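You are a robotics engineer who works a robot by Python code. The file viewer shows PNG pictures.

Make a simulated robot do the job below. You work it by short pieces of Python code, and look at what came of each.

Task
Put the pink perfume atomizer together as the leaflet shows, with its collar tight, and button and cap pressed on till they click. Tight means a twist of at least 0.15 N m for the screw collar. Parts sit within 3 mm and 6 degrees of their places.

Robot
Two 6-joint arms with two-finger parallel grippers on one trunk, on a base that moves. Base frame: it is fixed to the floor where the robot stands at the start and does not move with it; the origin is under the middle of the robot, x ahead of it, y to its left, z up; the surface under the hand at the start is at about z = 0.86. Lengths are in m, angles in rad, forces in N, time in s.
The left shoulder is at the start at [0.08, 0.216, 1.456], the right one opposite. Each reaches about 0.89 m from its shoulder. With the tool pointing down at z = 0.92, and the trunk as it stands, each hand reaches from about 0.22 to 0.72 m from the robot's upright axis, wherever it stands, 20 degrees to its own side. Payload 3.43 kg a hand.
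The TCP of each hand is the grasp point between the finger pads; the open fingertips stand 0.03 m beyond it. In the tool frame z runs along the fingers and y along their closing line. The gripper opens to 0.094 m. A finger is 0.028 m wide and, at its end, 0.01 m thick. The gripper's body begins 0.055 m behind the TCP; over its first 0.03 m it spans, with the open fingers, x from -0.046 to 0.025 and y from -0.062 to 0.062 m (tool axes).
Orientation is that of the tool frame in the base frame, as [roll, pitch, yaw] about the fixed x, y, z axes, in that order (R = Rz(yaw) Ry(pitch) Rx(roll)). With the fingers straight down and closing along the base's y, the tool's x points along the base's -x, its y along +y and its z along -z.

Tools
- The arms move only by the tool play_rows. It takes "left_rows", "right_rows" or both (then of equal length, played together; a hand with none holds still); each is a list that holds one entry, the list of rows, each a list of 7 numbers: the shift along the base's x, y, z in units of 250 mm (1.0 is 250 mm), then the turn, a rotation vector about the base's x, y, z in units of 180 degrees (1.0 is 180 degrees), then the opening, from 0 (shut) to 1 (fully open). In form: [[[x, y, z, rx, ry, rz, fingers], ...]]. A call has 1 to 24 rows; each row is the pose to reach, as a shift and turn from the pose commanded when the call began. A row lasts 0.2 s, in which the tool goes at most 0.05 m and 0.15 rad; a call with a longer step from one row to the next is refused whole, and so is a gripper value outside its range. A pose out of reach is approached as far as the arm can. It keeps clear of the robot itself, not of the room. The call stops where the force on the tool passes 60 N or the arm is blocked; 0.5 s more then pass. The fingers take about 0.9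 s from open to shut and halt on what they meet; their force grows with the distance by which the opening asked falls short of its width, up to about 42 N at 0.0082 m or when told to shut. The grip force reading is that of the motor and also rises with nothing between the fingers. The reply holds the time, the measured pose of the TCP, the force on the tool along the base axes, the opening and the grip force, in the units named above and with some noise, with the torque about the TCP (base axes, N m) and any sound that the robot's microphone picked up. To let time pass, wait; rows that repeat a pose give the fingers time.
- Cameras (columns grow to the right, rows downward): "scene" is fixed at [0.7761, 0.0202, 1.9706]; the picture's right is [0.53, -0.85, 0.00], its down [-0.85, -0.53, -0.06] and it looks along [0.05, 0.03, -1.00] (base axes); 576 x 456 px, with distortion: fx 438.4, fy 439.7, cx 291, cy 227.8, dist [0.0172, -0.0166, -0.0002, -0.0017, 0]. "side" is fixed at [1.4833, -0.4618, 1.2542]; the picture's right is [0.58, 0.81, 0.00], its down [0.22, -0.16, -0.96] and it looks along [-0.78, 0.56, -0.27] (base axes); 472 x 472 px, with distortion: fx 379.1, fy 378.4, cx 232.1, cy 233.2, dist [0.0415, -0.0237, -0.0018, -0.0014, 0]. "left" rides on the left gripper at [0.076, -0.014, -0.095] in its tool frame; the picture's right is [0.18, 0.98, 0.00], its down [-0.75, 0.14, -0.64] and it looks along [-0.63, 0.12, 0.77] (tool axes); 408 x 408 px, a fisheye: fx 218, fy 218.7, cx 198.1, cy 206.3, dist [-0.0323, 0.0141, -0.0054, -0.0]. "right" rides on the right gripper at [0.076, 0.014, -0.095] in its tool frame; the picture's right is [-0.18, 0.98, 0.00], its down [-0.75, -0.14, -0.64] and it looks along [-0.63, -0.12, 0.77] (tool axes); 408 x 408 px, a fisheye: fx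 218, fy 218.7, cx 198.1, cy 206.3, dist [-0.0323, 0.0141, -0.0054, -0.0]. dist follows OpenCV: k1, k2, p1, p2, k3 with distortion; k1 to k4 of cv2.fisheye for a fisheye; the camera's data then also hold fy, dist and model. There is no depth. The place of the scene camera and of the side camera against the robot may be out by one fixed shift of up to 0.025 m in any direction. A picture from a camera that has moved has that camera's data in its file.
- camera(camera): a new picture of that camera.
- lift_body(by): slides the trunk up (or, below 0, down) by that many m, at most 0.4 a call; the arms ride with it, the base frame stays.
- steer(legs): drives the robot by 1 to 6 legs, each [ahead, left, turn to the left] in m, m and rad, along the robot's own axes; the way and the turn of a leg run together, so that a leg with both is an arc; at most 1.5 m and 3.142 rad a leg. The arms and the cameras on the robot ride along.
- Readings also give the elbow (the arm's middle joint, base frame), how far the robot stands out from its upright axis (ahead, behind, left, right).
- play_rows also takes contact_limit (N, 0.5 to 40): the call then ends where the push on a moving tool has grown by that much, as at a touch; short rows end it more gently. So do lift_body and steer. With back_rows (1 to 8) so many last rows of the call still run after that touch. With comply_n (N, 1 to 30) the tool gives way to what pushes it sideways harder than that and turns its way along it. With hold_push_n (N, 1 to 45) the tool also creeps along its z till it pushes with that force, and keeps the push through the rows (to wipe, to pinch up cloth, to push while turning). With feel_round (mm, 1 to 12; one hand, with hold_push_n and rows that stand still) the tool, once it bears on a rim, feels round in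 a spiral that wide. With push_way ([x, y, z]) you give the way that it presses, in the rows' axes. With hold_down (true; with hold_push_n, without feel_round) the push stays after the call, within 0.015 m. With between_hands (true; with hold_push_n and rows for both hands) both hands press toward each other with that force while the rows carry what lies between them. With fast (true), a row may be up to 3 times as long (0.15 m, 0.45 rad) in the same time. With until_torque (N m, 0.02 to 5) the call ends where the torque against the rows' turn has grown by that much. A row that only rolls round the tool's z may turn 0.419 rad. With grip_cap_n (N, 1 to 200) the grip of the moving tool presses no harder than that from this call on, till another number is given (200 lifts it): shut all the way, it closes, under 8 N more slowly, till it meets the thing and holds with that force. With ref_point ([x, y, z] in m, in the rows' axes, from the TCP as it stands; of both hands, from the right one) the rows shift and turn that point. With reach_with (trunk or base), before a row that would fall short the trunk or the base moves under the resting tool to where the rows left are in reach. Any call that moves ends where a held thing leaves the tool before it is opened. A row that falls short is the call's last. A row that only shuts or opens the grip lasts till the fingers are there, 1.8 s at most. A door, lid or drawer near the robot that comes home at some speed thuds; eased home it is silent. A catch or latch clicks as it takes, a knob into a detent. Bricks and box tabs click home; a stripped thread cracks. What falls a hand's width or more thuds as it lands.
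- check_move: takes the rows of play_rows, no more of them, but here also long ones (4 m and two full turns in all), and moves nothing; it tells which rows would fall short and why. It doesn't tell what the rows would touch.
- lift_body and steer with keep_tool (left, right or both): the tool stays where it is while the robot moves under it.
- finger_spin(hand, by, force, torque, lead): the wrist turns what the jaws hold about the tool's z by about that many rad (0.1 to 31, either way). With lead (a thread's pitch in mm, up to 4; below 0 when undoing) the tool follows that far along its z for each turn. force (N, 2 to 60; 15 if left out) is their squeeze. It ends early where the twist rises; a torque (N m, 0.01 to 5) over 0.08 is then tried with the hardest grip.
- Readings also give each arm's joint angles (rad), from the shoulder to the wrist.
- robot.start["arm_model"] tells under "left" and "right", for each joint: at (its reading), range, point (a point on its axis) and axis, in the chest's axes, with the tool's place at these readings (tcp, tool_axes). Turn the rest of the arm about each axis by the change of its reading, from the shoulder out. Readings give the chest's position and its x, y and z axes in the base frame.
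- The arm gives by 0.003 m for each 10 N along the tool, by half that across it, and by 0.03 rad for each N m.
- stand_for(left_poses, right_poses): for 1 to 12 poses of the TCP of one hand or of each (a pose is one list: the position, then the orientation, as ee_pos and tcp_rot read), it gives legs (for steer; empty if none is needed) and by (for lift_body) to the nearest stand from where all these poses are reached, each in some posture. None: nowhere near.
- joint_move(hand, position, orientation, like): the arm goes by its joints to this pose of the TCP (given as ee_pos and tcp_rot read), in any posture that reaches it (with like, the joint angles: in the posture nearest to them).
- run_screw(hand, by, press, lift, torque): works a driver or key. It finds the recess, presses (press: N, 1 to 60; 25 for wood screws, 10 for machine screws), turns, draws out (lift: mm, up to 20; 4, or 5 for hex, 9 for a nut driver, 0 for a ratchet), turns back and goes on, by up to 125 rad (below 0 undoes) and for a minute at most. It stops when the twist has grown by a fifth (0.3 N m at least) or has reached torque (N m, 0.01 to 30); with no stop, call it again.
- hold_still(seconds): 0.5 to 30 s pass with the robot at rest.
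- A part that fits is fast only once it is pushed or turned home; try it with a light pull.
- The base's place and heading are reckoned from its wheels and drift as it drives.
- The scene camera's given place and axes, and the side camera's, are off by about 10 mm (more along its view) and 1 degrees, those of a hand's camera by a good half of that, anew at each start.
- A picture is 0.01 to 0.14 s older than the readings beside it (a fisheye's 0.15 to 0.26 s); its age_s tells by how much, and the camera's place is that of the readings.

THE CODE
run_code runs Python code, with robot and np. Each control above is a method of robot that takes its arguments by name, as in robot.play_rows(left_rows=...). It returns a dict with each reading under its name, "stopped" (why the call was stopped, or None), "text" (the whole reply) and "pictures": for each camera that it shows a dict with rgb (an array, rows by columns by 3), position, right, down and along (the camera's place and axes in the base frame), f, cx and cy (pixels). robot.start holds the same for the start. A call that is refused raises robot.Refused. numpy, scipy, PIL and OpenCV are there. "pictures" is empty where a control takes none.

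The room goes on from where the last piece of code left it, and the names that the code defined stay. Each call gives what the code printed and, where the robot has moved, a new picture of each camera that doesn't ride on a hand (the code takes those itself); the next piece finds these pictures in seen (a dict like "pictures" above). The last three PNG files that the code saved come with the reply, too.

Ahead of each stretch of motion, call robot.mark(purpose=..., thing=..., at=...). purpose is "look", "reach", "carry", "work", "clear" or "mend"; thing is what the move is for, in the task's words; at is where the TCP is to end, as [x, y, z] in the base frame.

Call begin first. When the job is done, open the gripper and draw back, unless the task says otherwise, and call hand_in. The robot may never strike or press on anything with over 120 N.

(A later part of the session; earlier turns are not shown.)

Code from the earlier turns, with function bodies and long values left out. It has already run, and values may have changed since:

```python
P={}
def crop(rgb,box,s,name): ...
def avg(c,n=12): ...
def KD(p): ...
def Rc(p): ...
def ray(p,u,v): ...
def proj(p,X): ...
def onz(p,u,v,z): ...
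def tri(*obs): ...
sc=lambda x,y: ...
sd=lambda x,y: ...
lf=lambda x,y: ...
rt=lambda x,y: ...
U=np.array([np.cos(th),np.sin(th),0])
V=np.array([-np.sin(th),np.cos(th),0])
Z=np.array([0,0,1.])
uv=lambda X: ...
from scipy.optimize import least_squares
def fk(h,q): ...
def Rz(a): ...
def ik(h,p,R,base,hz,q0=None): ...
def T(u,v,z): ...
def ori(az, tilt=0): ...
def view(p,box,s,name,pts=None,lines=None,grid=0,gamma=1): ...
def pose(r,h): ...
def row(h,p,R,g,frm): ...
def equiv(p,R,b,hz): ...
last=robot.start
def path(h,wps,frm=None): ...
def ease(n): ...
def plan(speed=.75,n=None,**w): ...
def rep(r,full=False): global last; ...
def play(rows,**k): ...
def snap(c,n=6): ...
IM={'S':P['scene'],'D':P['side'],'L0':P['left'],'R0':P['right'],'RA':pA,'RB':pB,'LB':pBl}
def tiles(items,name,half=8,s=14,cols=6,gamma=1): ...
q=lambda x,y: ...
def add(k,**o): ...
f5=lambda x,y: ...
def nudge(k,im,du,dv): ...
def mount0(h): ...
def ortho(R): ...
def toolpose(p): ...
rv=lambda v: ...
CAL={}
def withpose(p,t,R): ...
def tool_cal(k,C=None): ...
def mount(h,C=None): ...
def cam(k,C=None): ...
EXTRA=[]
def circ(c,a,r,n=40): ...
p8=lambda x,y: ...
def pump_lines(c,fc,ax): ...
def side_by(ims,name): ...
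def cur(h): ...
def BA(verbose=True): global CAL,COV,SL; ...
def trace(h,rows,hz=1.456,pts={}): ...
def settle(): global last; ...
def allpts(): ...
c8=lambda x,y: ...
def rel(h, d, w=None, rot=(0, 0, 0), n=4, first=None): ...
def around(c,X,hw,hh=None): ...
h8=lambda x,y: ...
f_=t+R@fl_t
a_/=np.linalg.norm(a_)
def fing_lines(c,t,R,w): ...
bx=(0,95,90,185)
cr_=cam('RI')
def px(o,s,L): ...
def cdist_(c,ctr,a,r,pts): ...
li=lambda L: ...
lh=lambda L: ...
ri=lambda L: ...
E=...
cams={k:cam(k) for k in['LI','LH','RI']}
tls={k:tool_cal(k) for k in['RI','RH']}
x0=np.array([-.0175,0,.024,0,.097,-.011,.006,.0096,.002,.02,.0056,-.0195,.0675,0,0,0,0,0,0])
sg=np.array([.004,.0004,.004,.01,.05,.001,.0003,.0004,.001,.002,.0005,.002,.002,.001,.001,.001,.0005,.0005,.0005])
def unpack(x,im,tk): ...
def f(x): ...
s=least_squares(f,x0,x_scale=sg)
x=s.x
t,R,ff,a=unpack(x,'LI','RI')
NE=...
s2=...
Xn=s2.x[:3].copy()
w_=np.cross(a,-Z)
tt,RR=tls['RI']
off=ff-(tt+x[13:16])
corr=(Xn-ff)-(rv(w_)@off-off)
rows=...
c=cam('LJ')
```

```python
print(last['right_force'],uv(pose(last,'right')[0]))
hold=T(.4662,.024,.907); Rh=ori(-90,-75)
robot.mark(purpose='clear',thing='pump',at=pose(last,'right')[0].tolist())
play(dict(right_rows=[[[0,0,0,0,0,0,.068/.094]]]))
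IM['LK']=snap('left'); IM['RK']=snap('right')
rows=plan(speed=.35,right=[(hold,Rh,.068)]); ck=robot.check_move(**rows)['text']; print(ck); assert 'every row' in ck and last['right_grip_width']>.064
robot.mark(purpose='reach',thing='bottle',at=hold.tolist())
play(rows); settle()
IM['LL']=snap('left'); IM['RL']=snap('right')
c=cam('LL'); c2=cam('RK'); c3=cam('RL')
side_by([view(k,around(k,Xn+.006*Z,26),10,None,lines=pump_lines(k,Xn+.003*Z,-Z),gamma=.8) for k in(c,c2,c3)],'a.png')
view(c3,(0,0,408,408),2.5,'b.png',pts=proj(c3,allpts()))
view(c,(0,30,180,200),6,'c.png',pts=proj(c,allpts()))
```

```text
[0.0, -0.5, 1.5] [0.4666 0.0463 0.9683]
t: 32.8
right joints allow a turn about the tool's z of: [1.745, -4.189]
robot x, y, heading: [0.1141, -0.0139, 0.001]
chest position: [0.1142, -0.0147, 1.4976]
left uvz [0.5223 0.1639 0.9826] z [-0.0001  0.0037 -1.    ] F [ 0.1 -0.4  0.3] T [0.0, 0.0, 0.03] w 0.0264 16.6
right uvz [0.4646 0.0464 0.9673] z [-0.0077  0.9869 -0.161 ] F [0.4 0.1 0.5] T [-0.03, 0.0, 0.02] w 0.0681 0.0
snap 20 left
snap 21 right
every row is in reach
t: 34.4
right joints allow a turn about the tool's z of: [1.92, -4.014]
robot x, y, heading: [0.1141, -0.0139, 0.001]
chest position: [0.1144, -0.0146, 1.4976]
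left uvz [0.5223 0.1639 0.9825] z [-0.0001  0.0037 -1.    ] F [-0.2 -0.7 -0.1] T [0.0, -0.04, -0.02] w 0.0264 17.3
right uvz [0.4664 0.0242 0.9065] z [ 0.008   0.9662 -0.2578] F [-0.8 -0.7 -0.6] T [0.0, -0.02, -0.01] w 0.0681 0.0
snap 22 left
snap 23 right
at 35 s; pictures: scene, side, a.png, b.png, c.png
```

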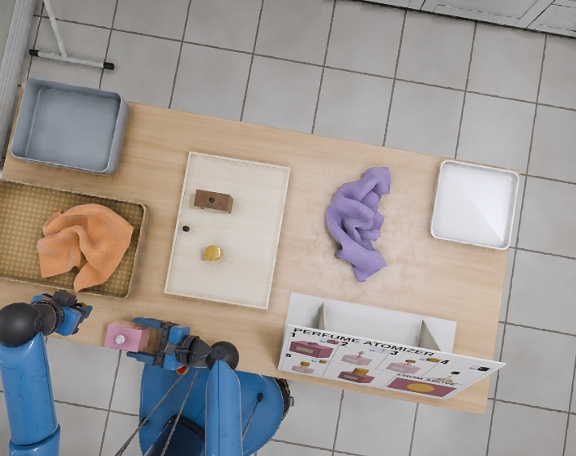

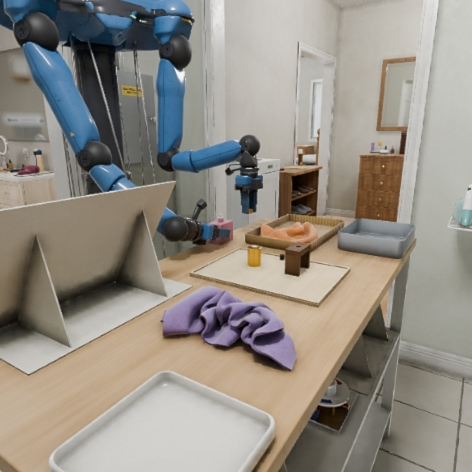

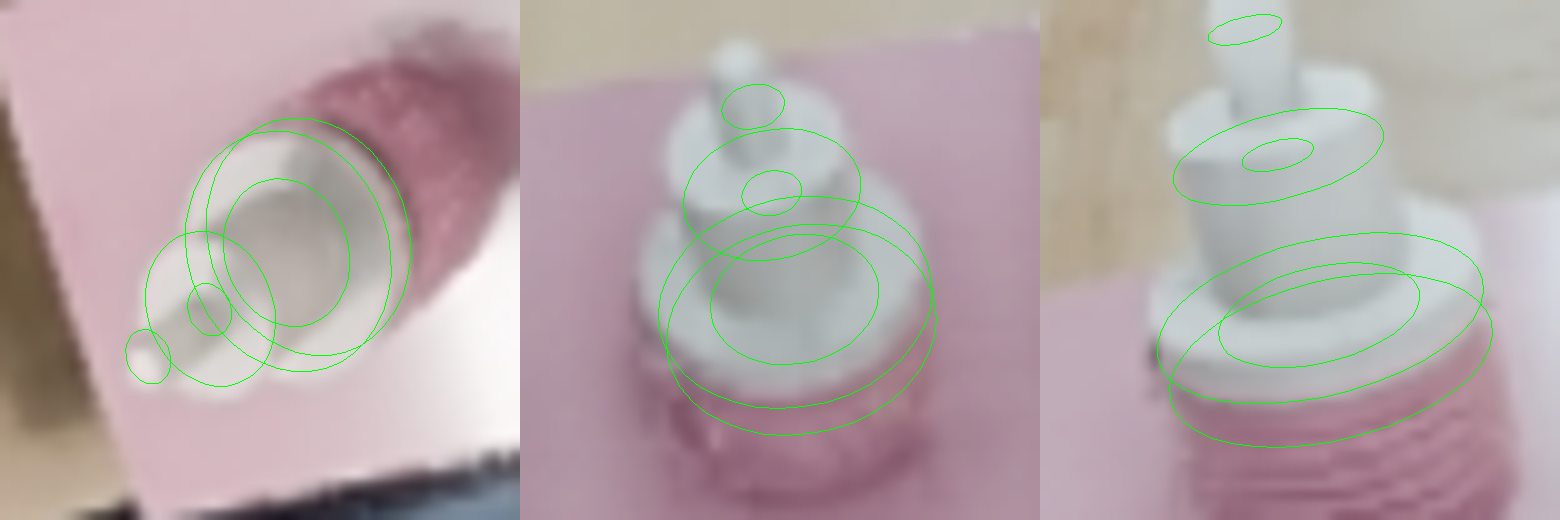

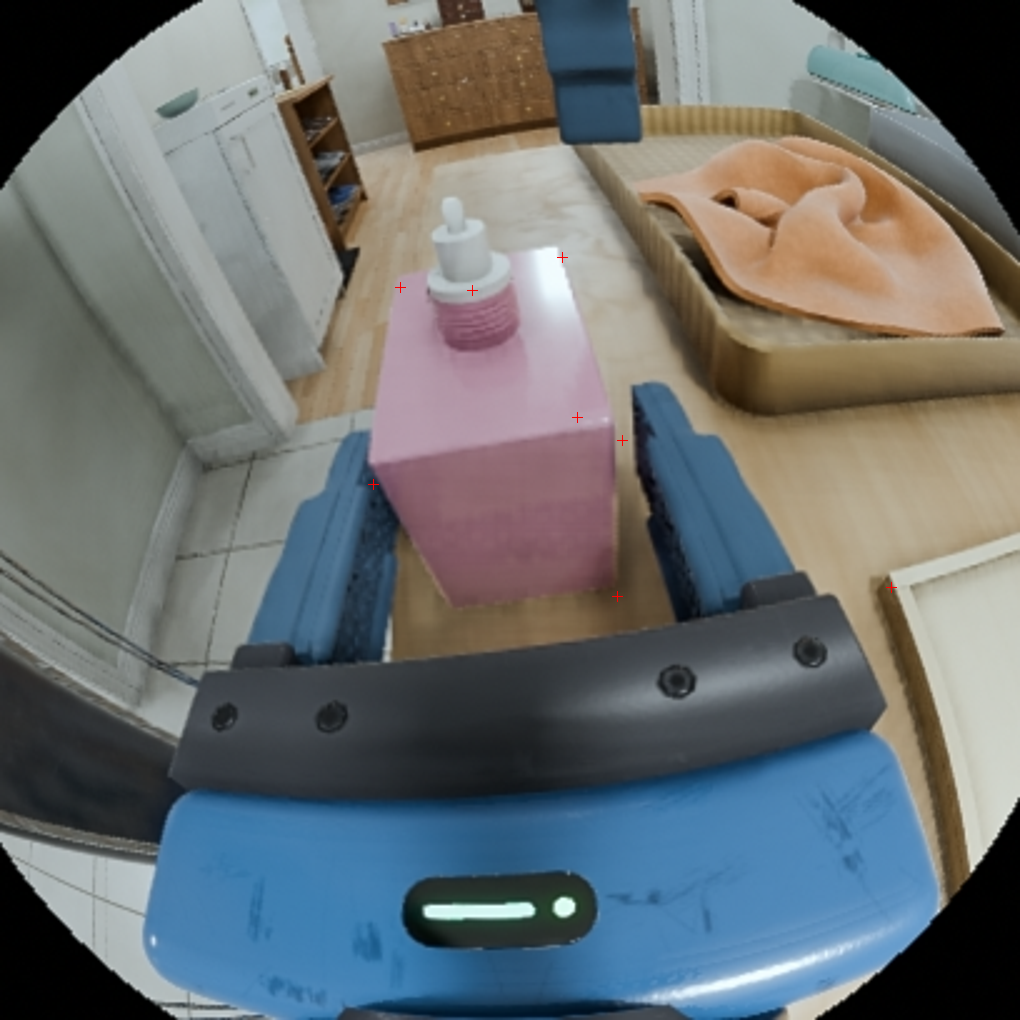

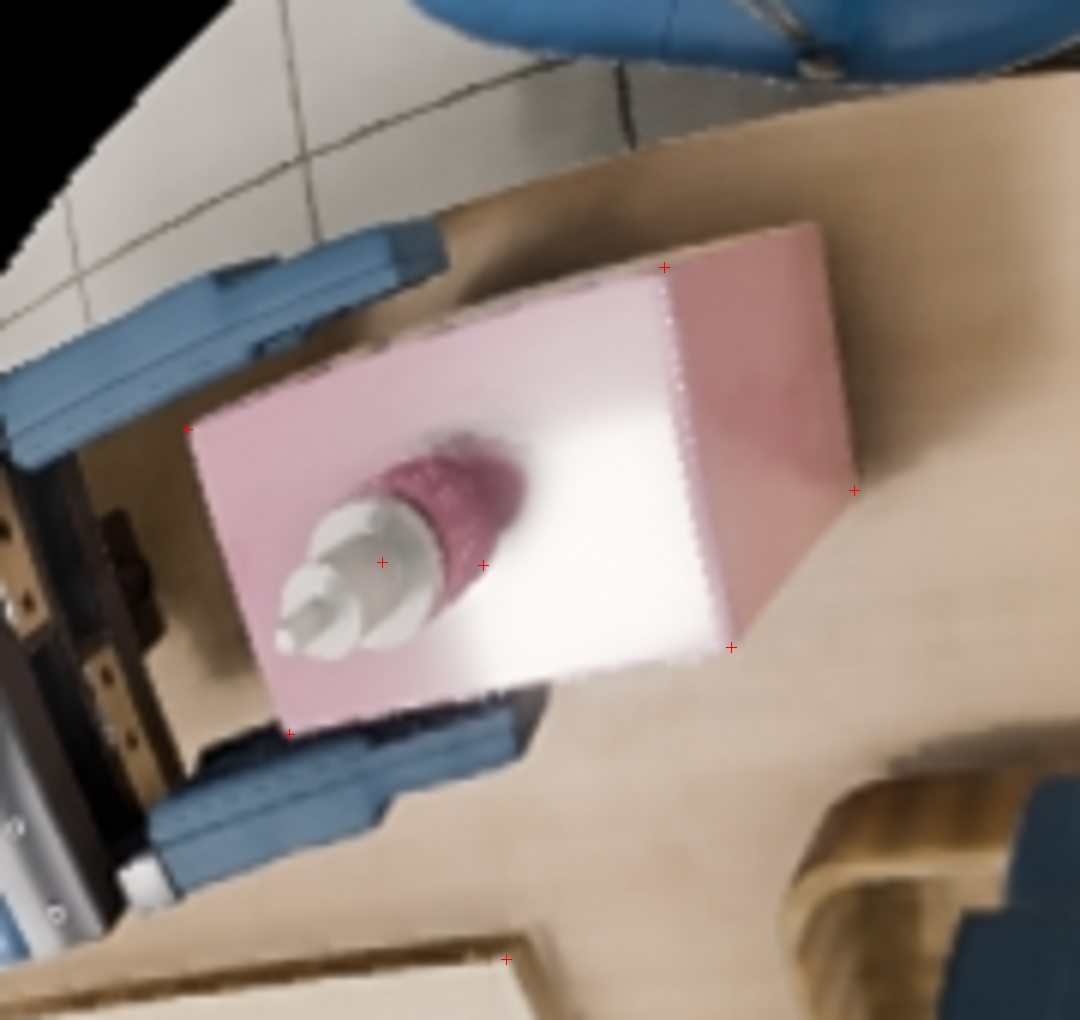

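```python
play(dict(right_rows=[[[0,0,0,0,0,0,0]]]),grip_cap_n=38)
IM['LM']=snap('left'); IM['RM']=snap('right')
view(IM['RL'],(135,70,265,250),6,'a.png')
view(IM['RK'],(140,140,290,280),7,'b.png',pts=proj(cam('RK'),allpts()))
side_by([view(IM['RM'],(155,70,225,150),11,None),view(IM['LM'],(25,85,95,165),11,None)],'c.png')
```

```text
t: 36.1
right joints allow a turn about the tool's z of: [1.92, -4.014]
robot x, y, heading: [0.1141, -0.0139, 0.001]
chest position: [0.114, -0.0148, 1.4976]
left uvz [0.5221 0.1639 0.9826] z [-0.0001  0.0037 -1.    ] F [-0.4  1.   0. ] T [0.01, 0.01, -0.02] w 0.0264 16.5
right uvz [0.4667 0.0237 0.9071] z [ 0.0039  0.9662 -0.2578] F [-0.1  0.3  1.9] T [-0.04, 0.03, 0.1] w 0.056 42.0
snap 24 left
snap 25 right
at 36 s; pictures: scene, side, a.png, b.png, c.png
```

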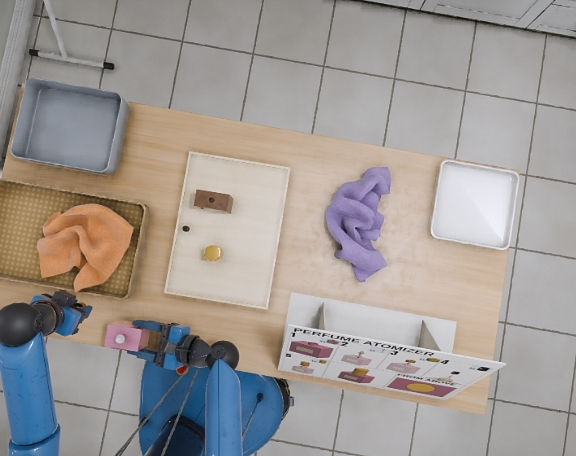

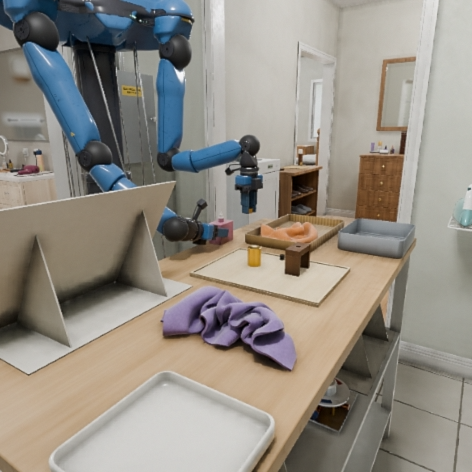

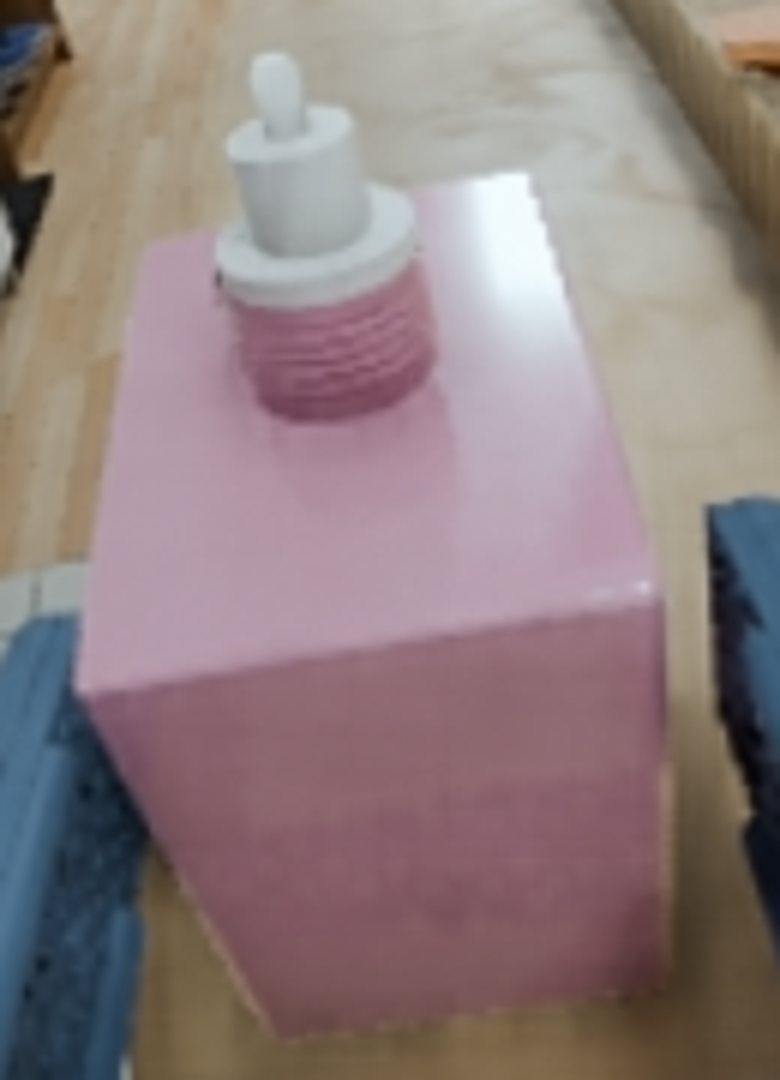

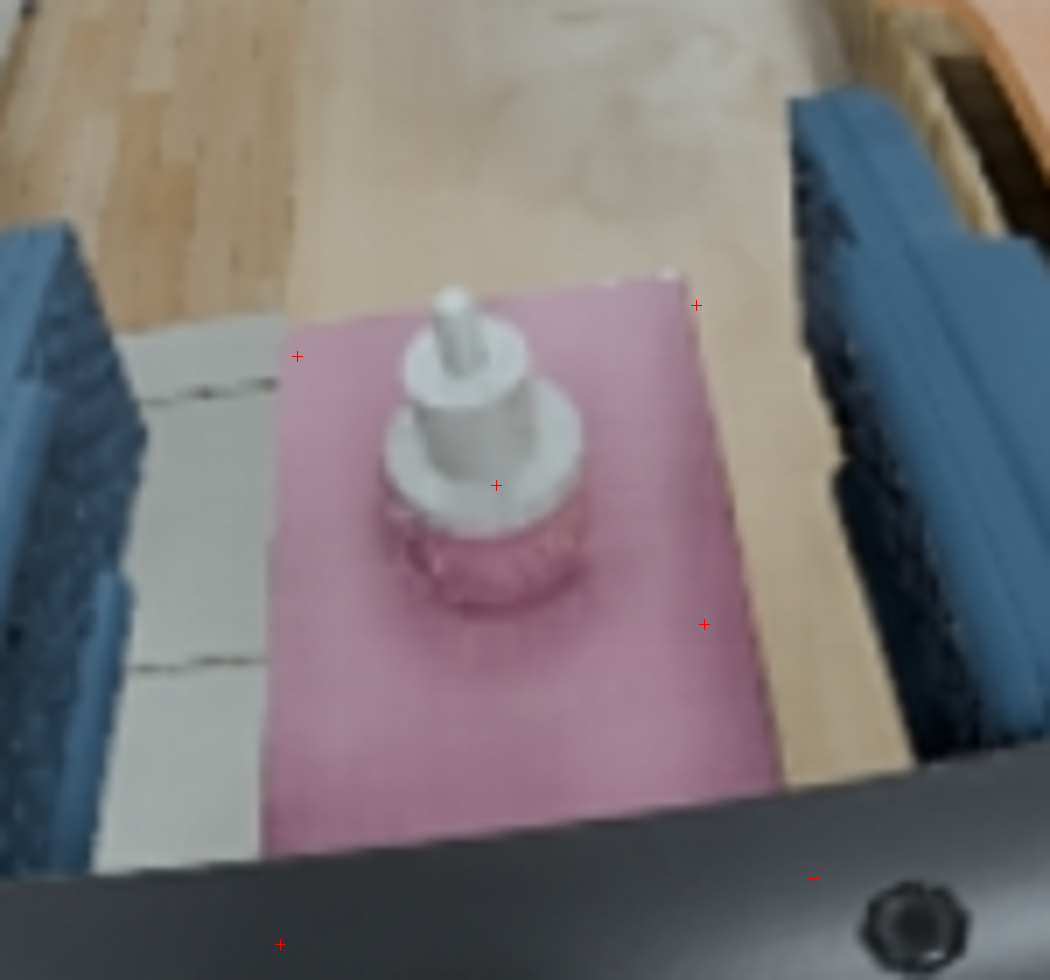

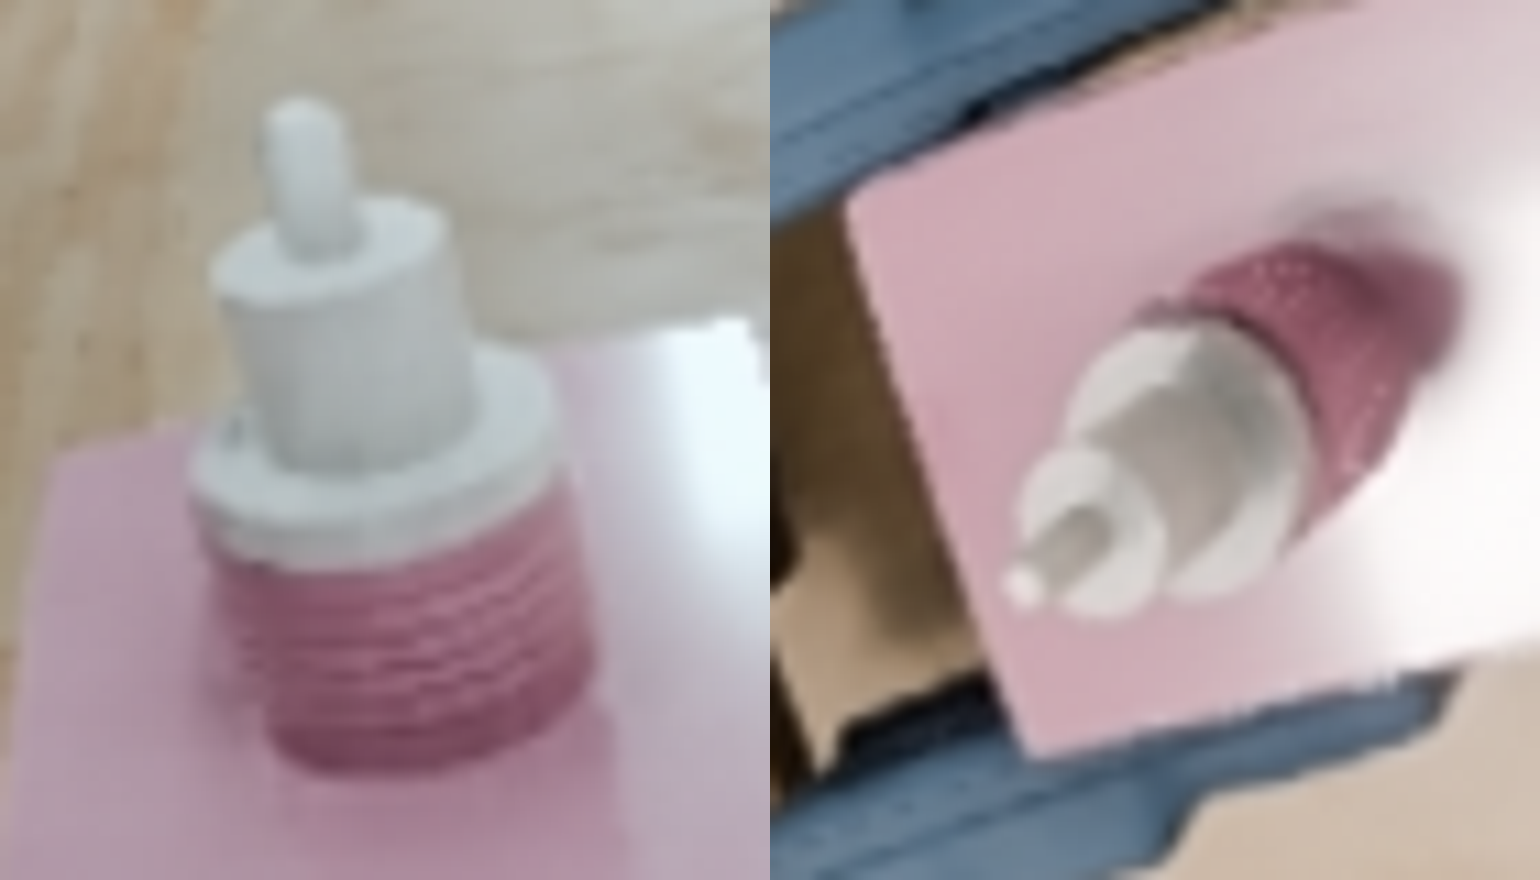

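```python
rep(robot.hold_still(seconds=.5))
IM['LM']=snap('left'); IM['RM']=snap('right')
view(IM['RM'],(110,70,300,270),5.5,'a.png',gamma=.8)
view(IM['LM'],(0,50,160,190),7,'b.png',gamma=.8)
```

```text
t: 36.6
robot x, y, heading: [0.1141, -0.0139, 0.001]
chest position: [0.114, -0.0147, 1.4976]
left uvz [0.5221 0.1639 0.9826] z [-0.0001  0.0037 -1.    ] F [ 0.2 -0.5 -0.1] T [-0.02, 0.0, -0.03] w 0.0264 16.5
right uvz [0.4667 0.0237 0.9071] z [ 0.0039  0.9662 -0.2578] F [-0.  -0.6  0.7] T [0.02, -0.01, 0.05] w 0.056 41.8
snap 26 left
snap 27 right
at 37 s; pictures: scene, side, a.png, b.png
```

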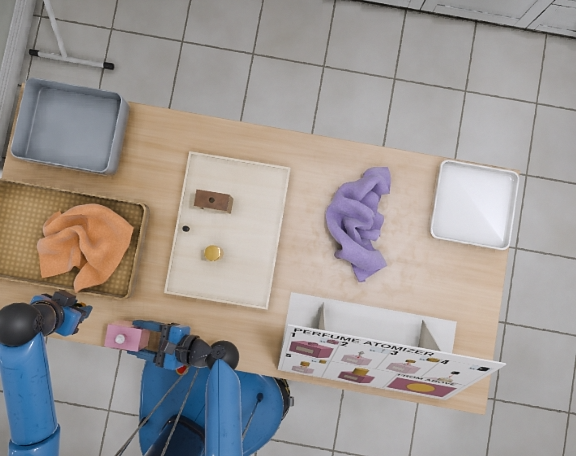

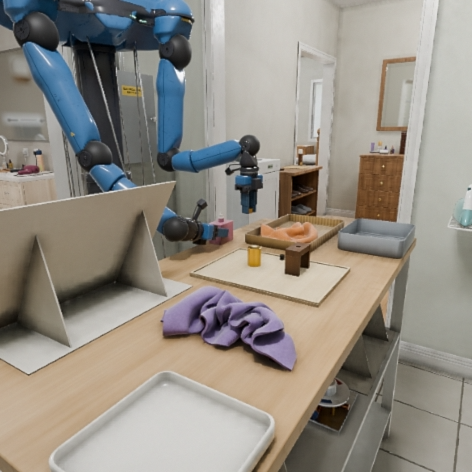

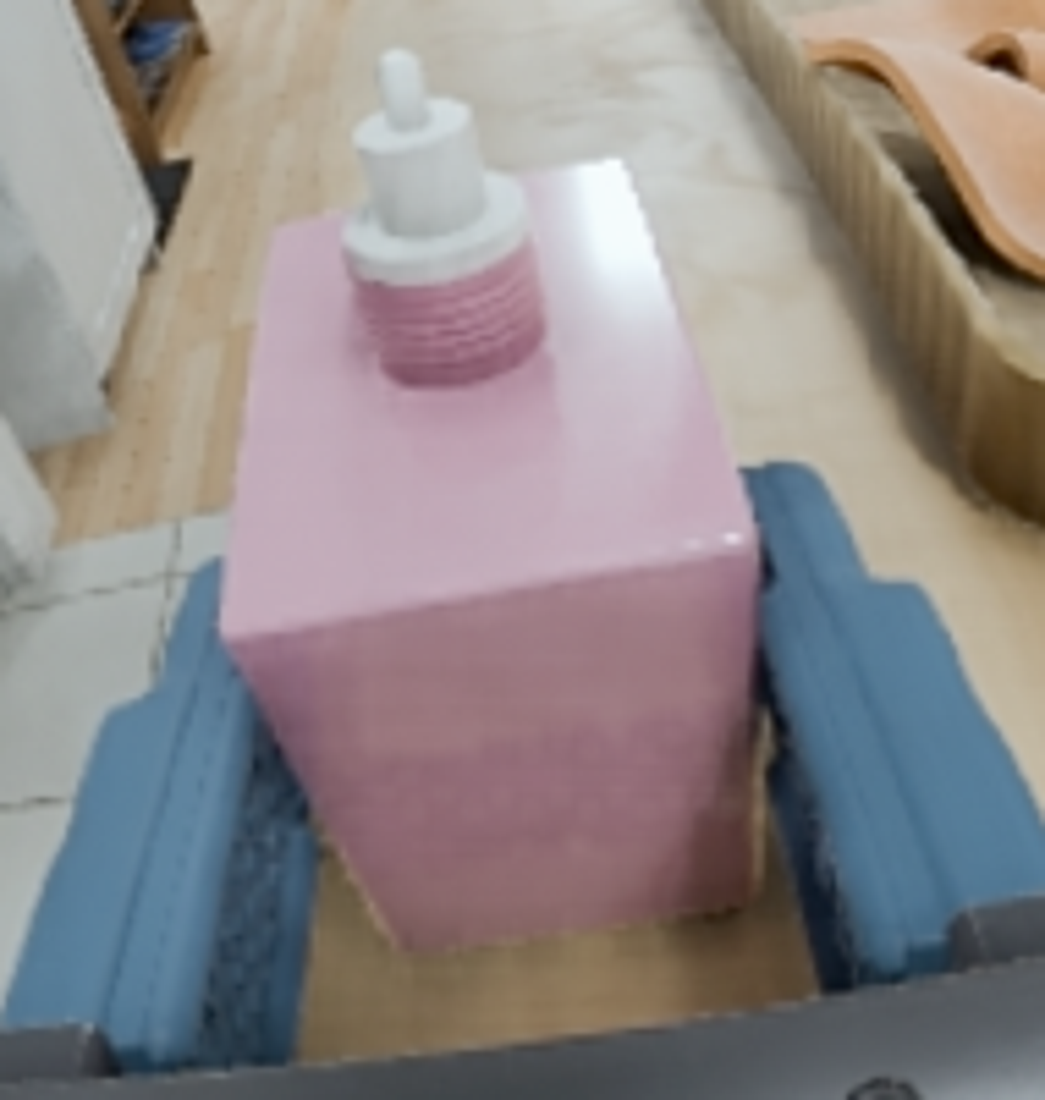

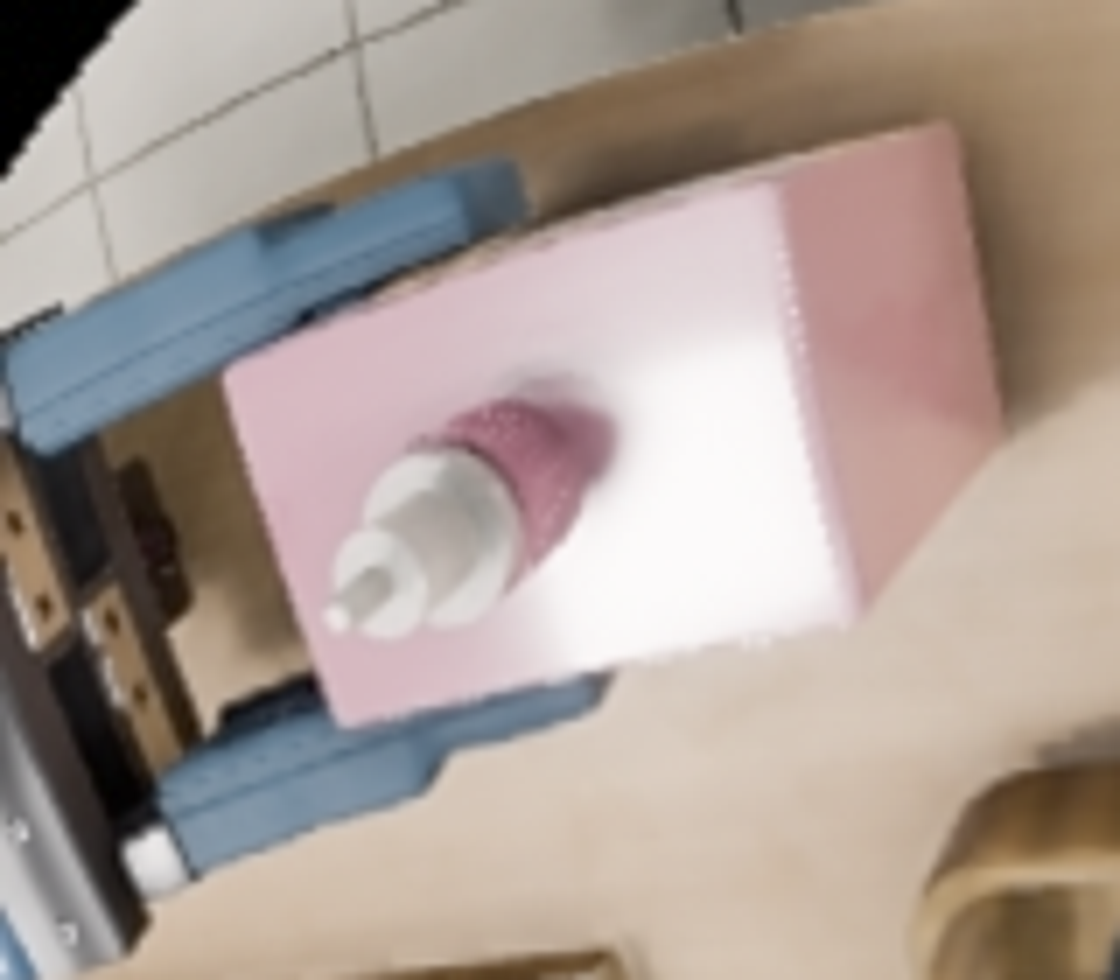

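```python
rl=lambda *L:tuple(px((135,70),6,L)); rk=lambda *L:tuple(px((140,140),7,L)); ll=lambda *L:tuple(px((0,30),6,L))
add('b1',RL=rl(74,697),LL=ll(188,430)); add('b2',RL=rl(662,592),LL=ll(289,737)); add('b3',RL=rl(529,170),RK=rk(686,270),LL=ll(731,648)); add('b4',RL=rl(146,242),RK=rk(284,324),LL=ll(665,266)); add('b2low',RL=rl(668,988)); add('trayNL',RL=q(889,574),LL=ll(505,955)); add('b3low',LL=ll(858,488))
add('stem0',RL=rl(272,65),RK=rk(452,300),LL=ll(286,641)); add('ub0',RL=rl(291,134),RK=rk(466,362),LL=ll(323,612))
nudge('b4','LH',0,.8); nudge('b3low','LH',1,-.3); nudge('st2','LE',-1,0); nudge('st3','RA',0,1.5); nudge('st3','RB',.3,1)
# right finger tips as seen by the left camera
XF=[('LI','RI',[.0135,-.0061,.03],li((250,718))),('LI','RI',[.0135,.0061,.03],li((352,995))),('LI','RI',[-.0135,.0061,.03],li((640,700)))]
def xf(C): 
    out=[]
    for im,tk,p,o in XF:
        t,R=tool_cal(tk,C); out.append((proj(cam(im,C),t+R@np.array(p))[0]-o)/1.5)
    return np.concatenate(out)
EXTRA[:]=[xf]
BA()
t,R=tool_cal('RL')
for k in['b1','b2','b2low','neck']: print(k,'in right tool',R.T@(CAL['X'+k]-t))
mc=withpose(P['right'],*mount('right'))
def ribs(w): return [proj(mc,np.array([[x,s*(w/2-d),z] for z in np.linspace(zz,-.04,6)])) for s in(-1,1) for x in(.0135,-.0135) for d,zz in[(.0025,.005)]]
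view(IM['RK'],(130,140,290,280),7,'a.png',lines=ribs(.0681),gamma=.6)
side_by([view(IM['RI'],(170,150,240,265),8,None,lines=ribs(.011),gamma=.7),view(IM['RI'],(170,150,240,265),8,None,gamma=.7)],'b.png')
view(IM['LK'],(0,70,120,220),7,'c.png',gamma=.7)
```

```text
D captop(0.1,1.1) trayNL(-0.7,-0.1)
L0 b3low(0.2,-0.7)
LE captop(1.1,-0.5) st2(1.1,-0.0)
LL trayNL(0.3,0.6)
RK b3(-0.6,0.2)
S b2low(0.6,-0.1) leafc(-0.7,0.3)
left [ 7.5 -4.3 -4.6  4.8 -9.2 -4.9] [0.5 0.4 0.7 2.5 2.3 1.8]
right [ 3.6 -3.3 -2.4 -5.5  3.   2.6] [0.5 0.4 0.6 2.4 2.9 1.9]
scene [ -4.3   0.6   3.2  -7.8 -11.3  -8.1] [8.4 8.6 7.3 6.6 5.9 2. ]
side [-0.9 -9.3 -2.5 -8.5  4.8  1.3] [7.6 8.3 7.5 4.1 2.6 2.7]
shift [-5.2 -8.5  0.7] [7.4 8.  7.2]
drift [-1.8  0.8 -0.6] [0.8 1.3 2.1]
fing [ 0.6 -0.7  0.9] [0.1 0.5 0.2]
armoff [-0.4  0.2  0.5] [0.5 0.5 0.6]
imL0 [ 0.  -0.2  0.4 -0.9  0.1 -0.3] 
imLB [ 1.4  0.6 -0.4  2.5  0.6  1. ] 
imLE [-0.1  0.1  0.2 -0.2  0.2 -0.7] 
imLF [ 0.2 -0.5 -0.1 -0.   0.2  1.1] 
imLH [-0.1  0.1  0.2 -0.2 -0.5  0.1] 
imLL [ 0.   0.1  0.   0.2 -0.5 -0.1] 
imR0 [-0.   0.2  0.2  1.1 -0.3 -0.2] 
imRA [-0.9  0.3  0.3 -3.2  1.4  2.5] 
imRB [ 0.9 -0.2 -0.8 -1.1  1.5  0.4] 
imRC [-0.3  0.5  0.4  0.3  0.3  0.5] 
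imRK [ 0.4 -0.  -0.5 -0.1  0.1  0.1] 
imRL [-0.2 -0.4 -0.3 -0.5  0.4 -0. ] 
Xneck [0.4657 0.0659 0.9459] [0.6 0.7 0.9]
Xcaptop [ 0.6922 -0.1032  0.9206] [0.6 0.5 0.8]
Xstandhole [ 0.8162 -0.0832  0.938 ] [0.5 0.6 0.7]
Xcollar [ 0.8719 -0.0895  0.8851] [0.7 0.7 0.9]
Xbutton [ 0.7412 -0.0205  0.8811] [0.6 0.6 0.8]
Xtubetip [ 0.702  -0.2364  0.871 ] [0.9 0.7 1.2]
XtrayNL [0.5758 0.0058 0.8713] [0.5 0.5 0.6]
XtrayNR [ 0.5765 -0.2546  0.8713] [0.6 0.7 0.6]
XtrayFR [ 0.9367 -0.2532  0.8713] [0.9 0.8 0.7]
XtrayFL [0.9355 0.006  0.8714] [0.9 1.  0.7]
Xb1 [0.44   0.0257 0.9305] [0.4 0.5 0.5]
Xb2 [0.4911 0.0259 0.9305] [0.4 0.5 0.5]
Xb3 [0.4914 0.104  0.9308] [0.4 0.5 0.5]
Xb2low [0.491  0.0254 0.8605] [0.5 0.9 1.3]
Xb4 [0.4406 0.1055 0.9307] [0.4 0.5 0.5]
Xb3low [0.4899 0.1047 0.8605] [0.6 0.6 1.3]
Xflange [ 0.6524 -0.1943  0.8756] [1.5 0.9 2.2]
Xleafc [ 0.6266 -0.3033  0.8641] [1.7 2.4 2.4]
Xstandfoot [ 0.7967 -0.1229  0.8692] [0.6 0.6 0.8]
Xst1 [ 0.836  -0.1228  0.9373] [0.6 0.5 0.9]
Xst2 [ 0.7967 -0.1228  0.936 ] [0.6 0.5 1.5]
Xst3 [ 0.7963 -0.0436  0.9375] [0.6 0.6 0.7]
Xst4 [ 0.8355 -0.0435  0.9376] [0.6 0.7 0.7]
Xstem0 [0.4665 0.0649 0.967 ] [0.4 0.6 0.5]
Xub0 [0.4665 0.065  0.9592] [0.4 0.5 0.5]
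b1 in right tool [ 0.0231 -0.0265 -0.0048]
b2 in right tool [ 0.0235  0.0246 -0.0041]
b2low in right tool [-0.0443  0.0246  0.0134]
neck in right tool [ 0.0485 -0.0013  0.0303]
at 37 s; pictures: a.png, b.png, c.png
```

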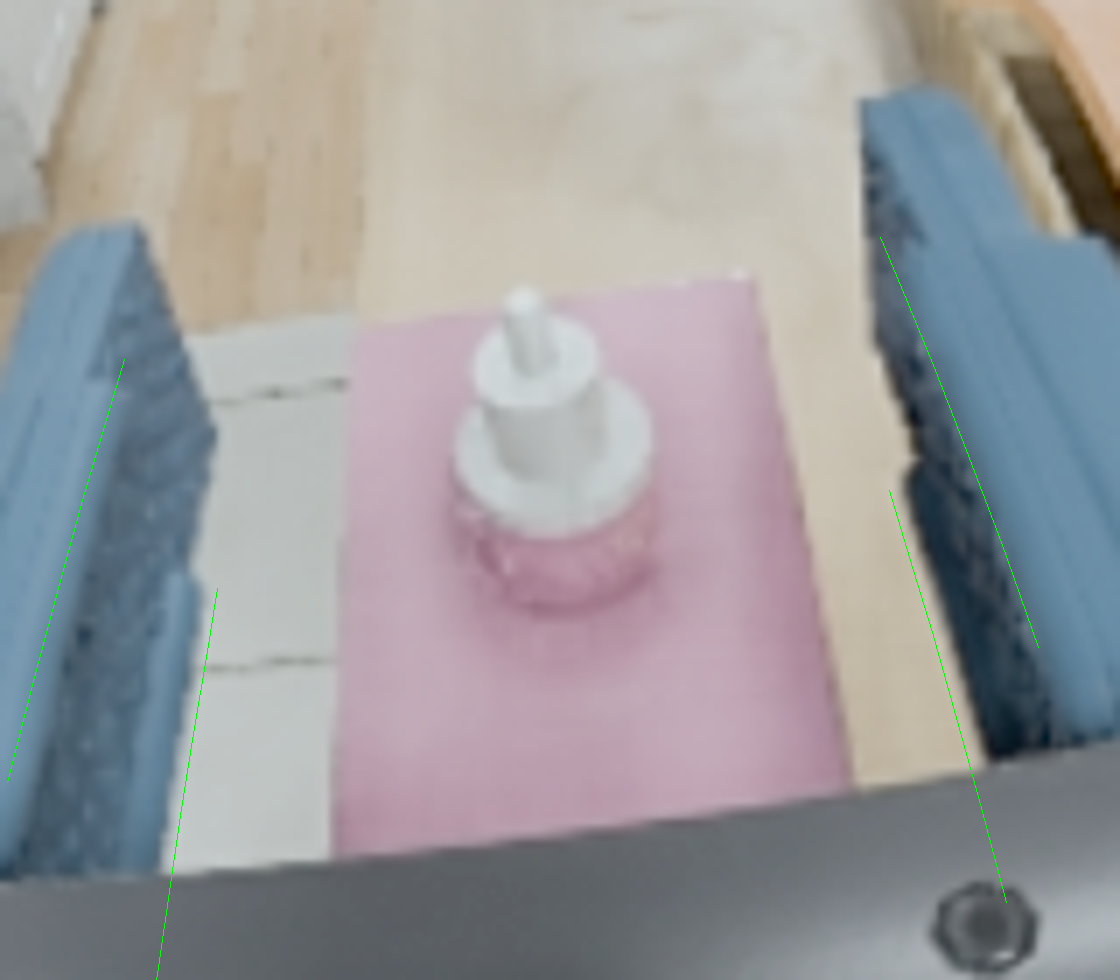

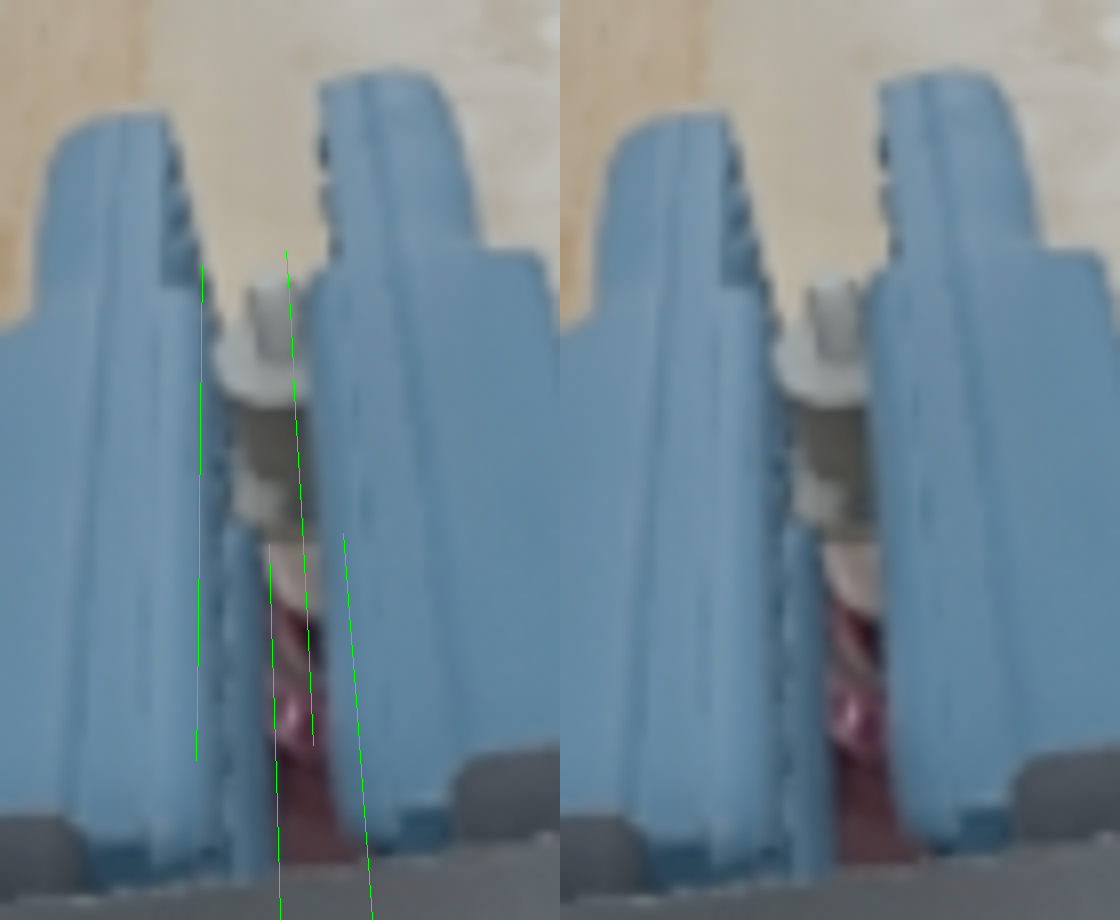

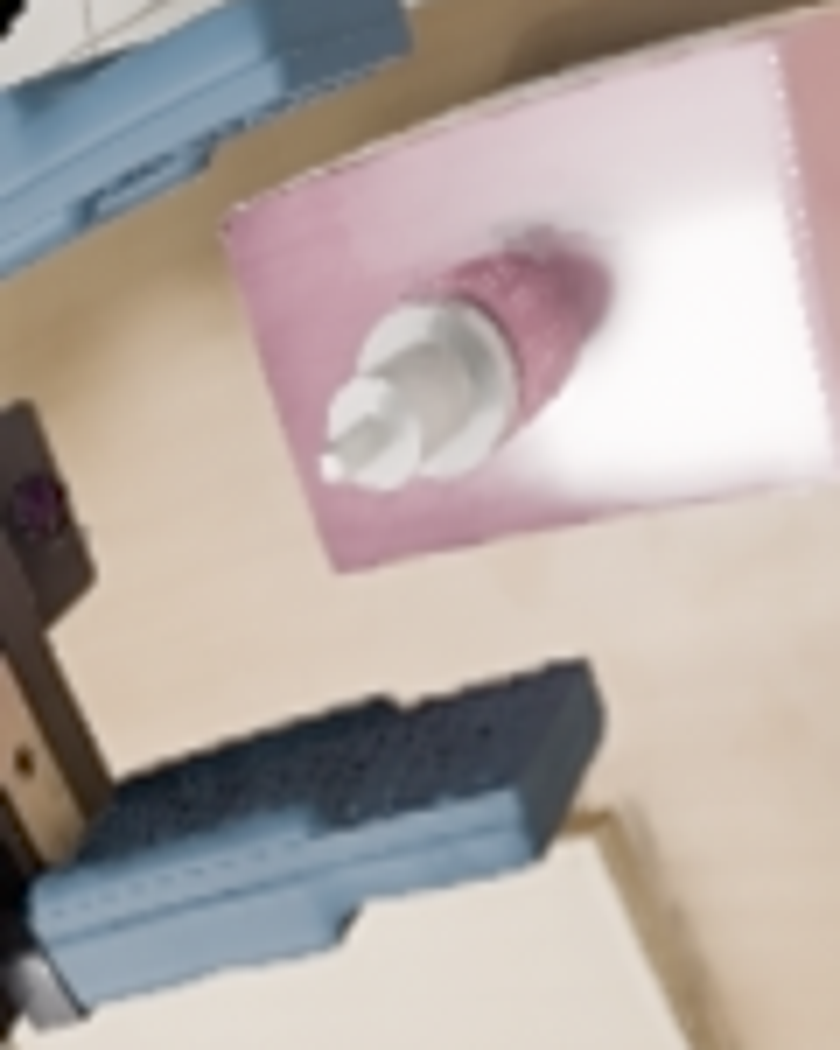

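```python
d=-.0092*V-.0005*U
robot.mark(purpose='mend',thing='bottle',at=(hold+d).tolist())
g=.063/.094
play(dict(right_rows=[[[0,0,0,0,0,0,g],[*(d*.5/.25),0,0,0,g],[*(d/.25),0,0,0,g]]]))
play(dict(right_rows=[[[0,0,0,0,0,0,0]]]),grip_cap_n=38)
IM['LN']=snap('left'); IM['RN']=snap('right')
view(IM['RN'],(110,70,300,270),5.5,'a.png',gamma=.8)
view(IM['LN'],(0,50,160,190),7,'b.png',gamma=1.2)
side_by([view(IM['RN'],(155,65,225,145),11,None,gamma=1.5),view(IM['LN'],(25,85,95,165),11,None,gamma=1.5)],'c.png')
```

```text
t: 38.0
right joints allow a turn about the tool's z of: [1.92, -4.014]
robot x, y, heading: [0.1141, -0.0139, 0.001]
chest position: [0.1143, -0.0148, 1.4976]
left uvz [0.5223 0.1638 0.9826] z [-0.0001  0.0037 -1.    ] F [-0.8 -0.4 -0.4] T [0.02, 0.01, -0.01] w 0.0264 16.9
right uvz [0.4669 0.015  0.907 ] z [ 0.003   0.9664 -0.2568] F [0.4 0.2 0.6] T [0.01, -0.02, -0.03] w 0.0629 0.0
t: 39.1
right joints allow a turn about the tool's z of: [1.92, -4.014]
robot x, y, heading: [0.1141, -0.0139, 0.001]
chest position: [0.1144, -0.0144, 1.4976]
left uvz [0.5225 0.1639 0.9825] z [-0.0001  0.0037 -1.    ] F [-0.4 -0.6  0.5] T [0.0, 0.02, 0.01] w 0.0264 16.6
right uvz [0.4671 0.0152 0.9069] z [ 0.003   0.9664 -0.2568] F [-0.5 -1.  -0.1] T [-0.02, 0.01, 0.0] w 0.0516 41.6
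snap 28 left
snap 29 right
at 39 s; pictures: scene, side, a.png, b.png, c.png
```

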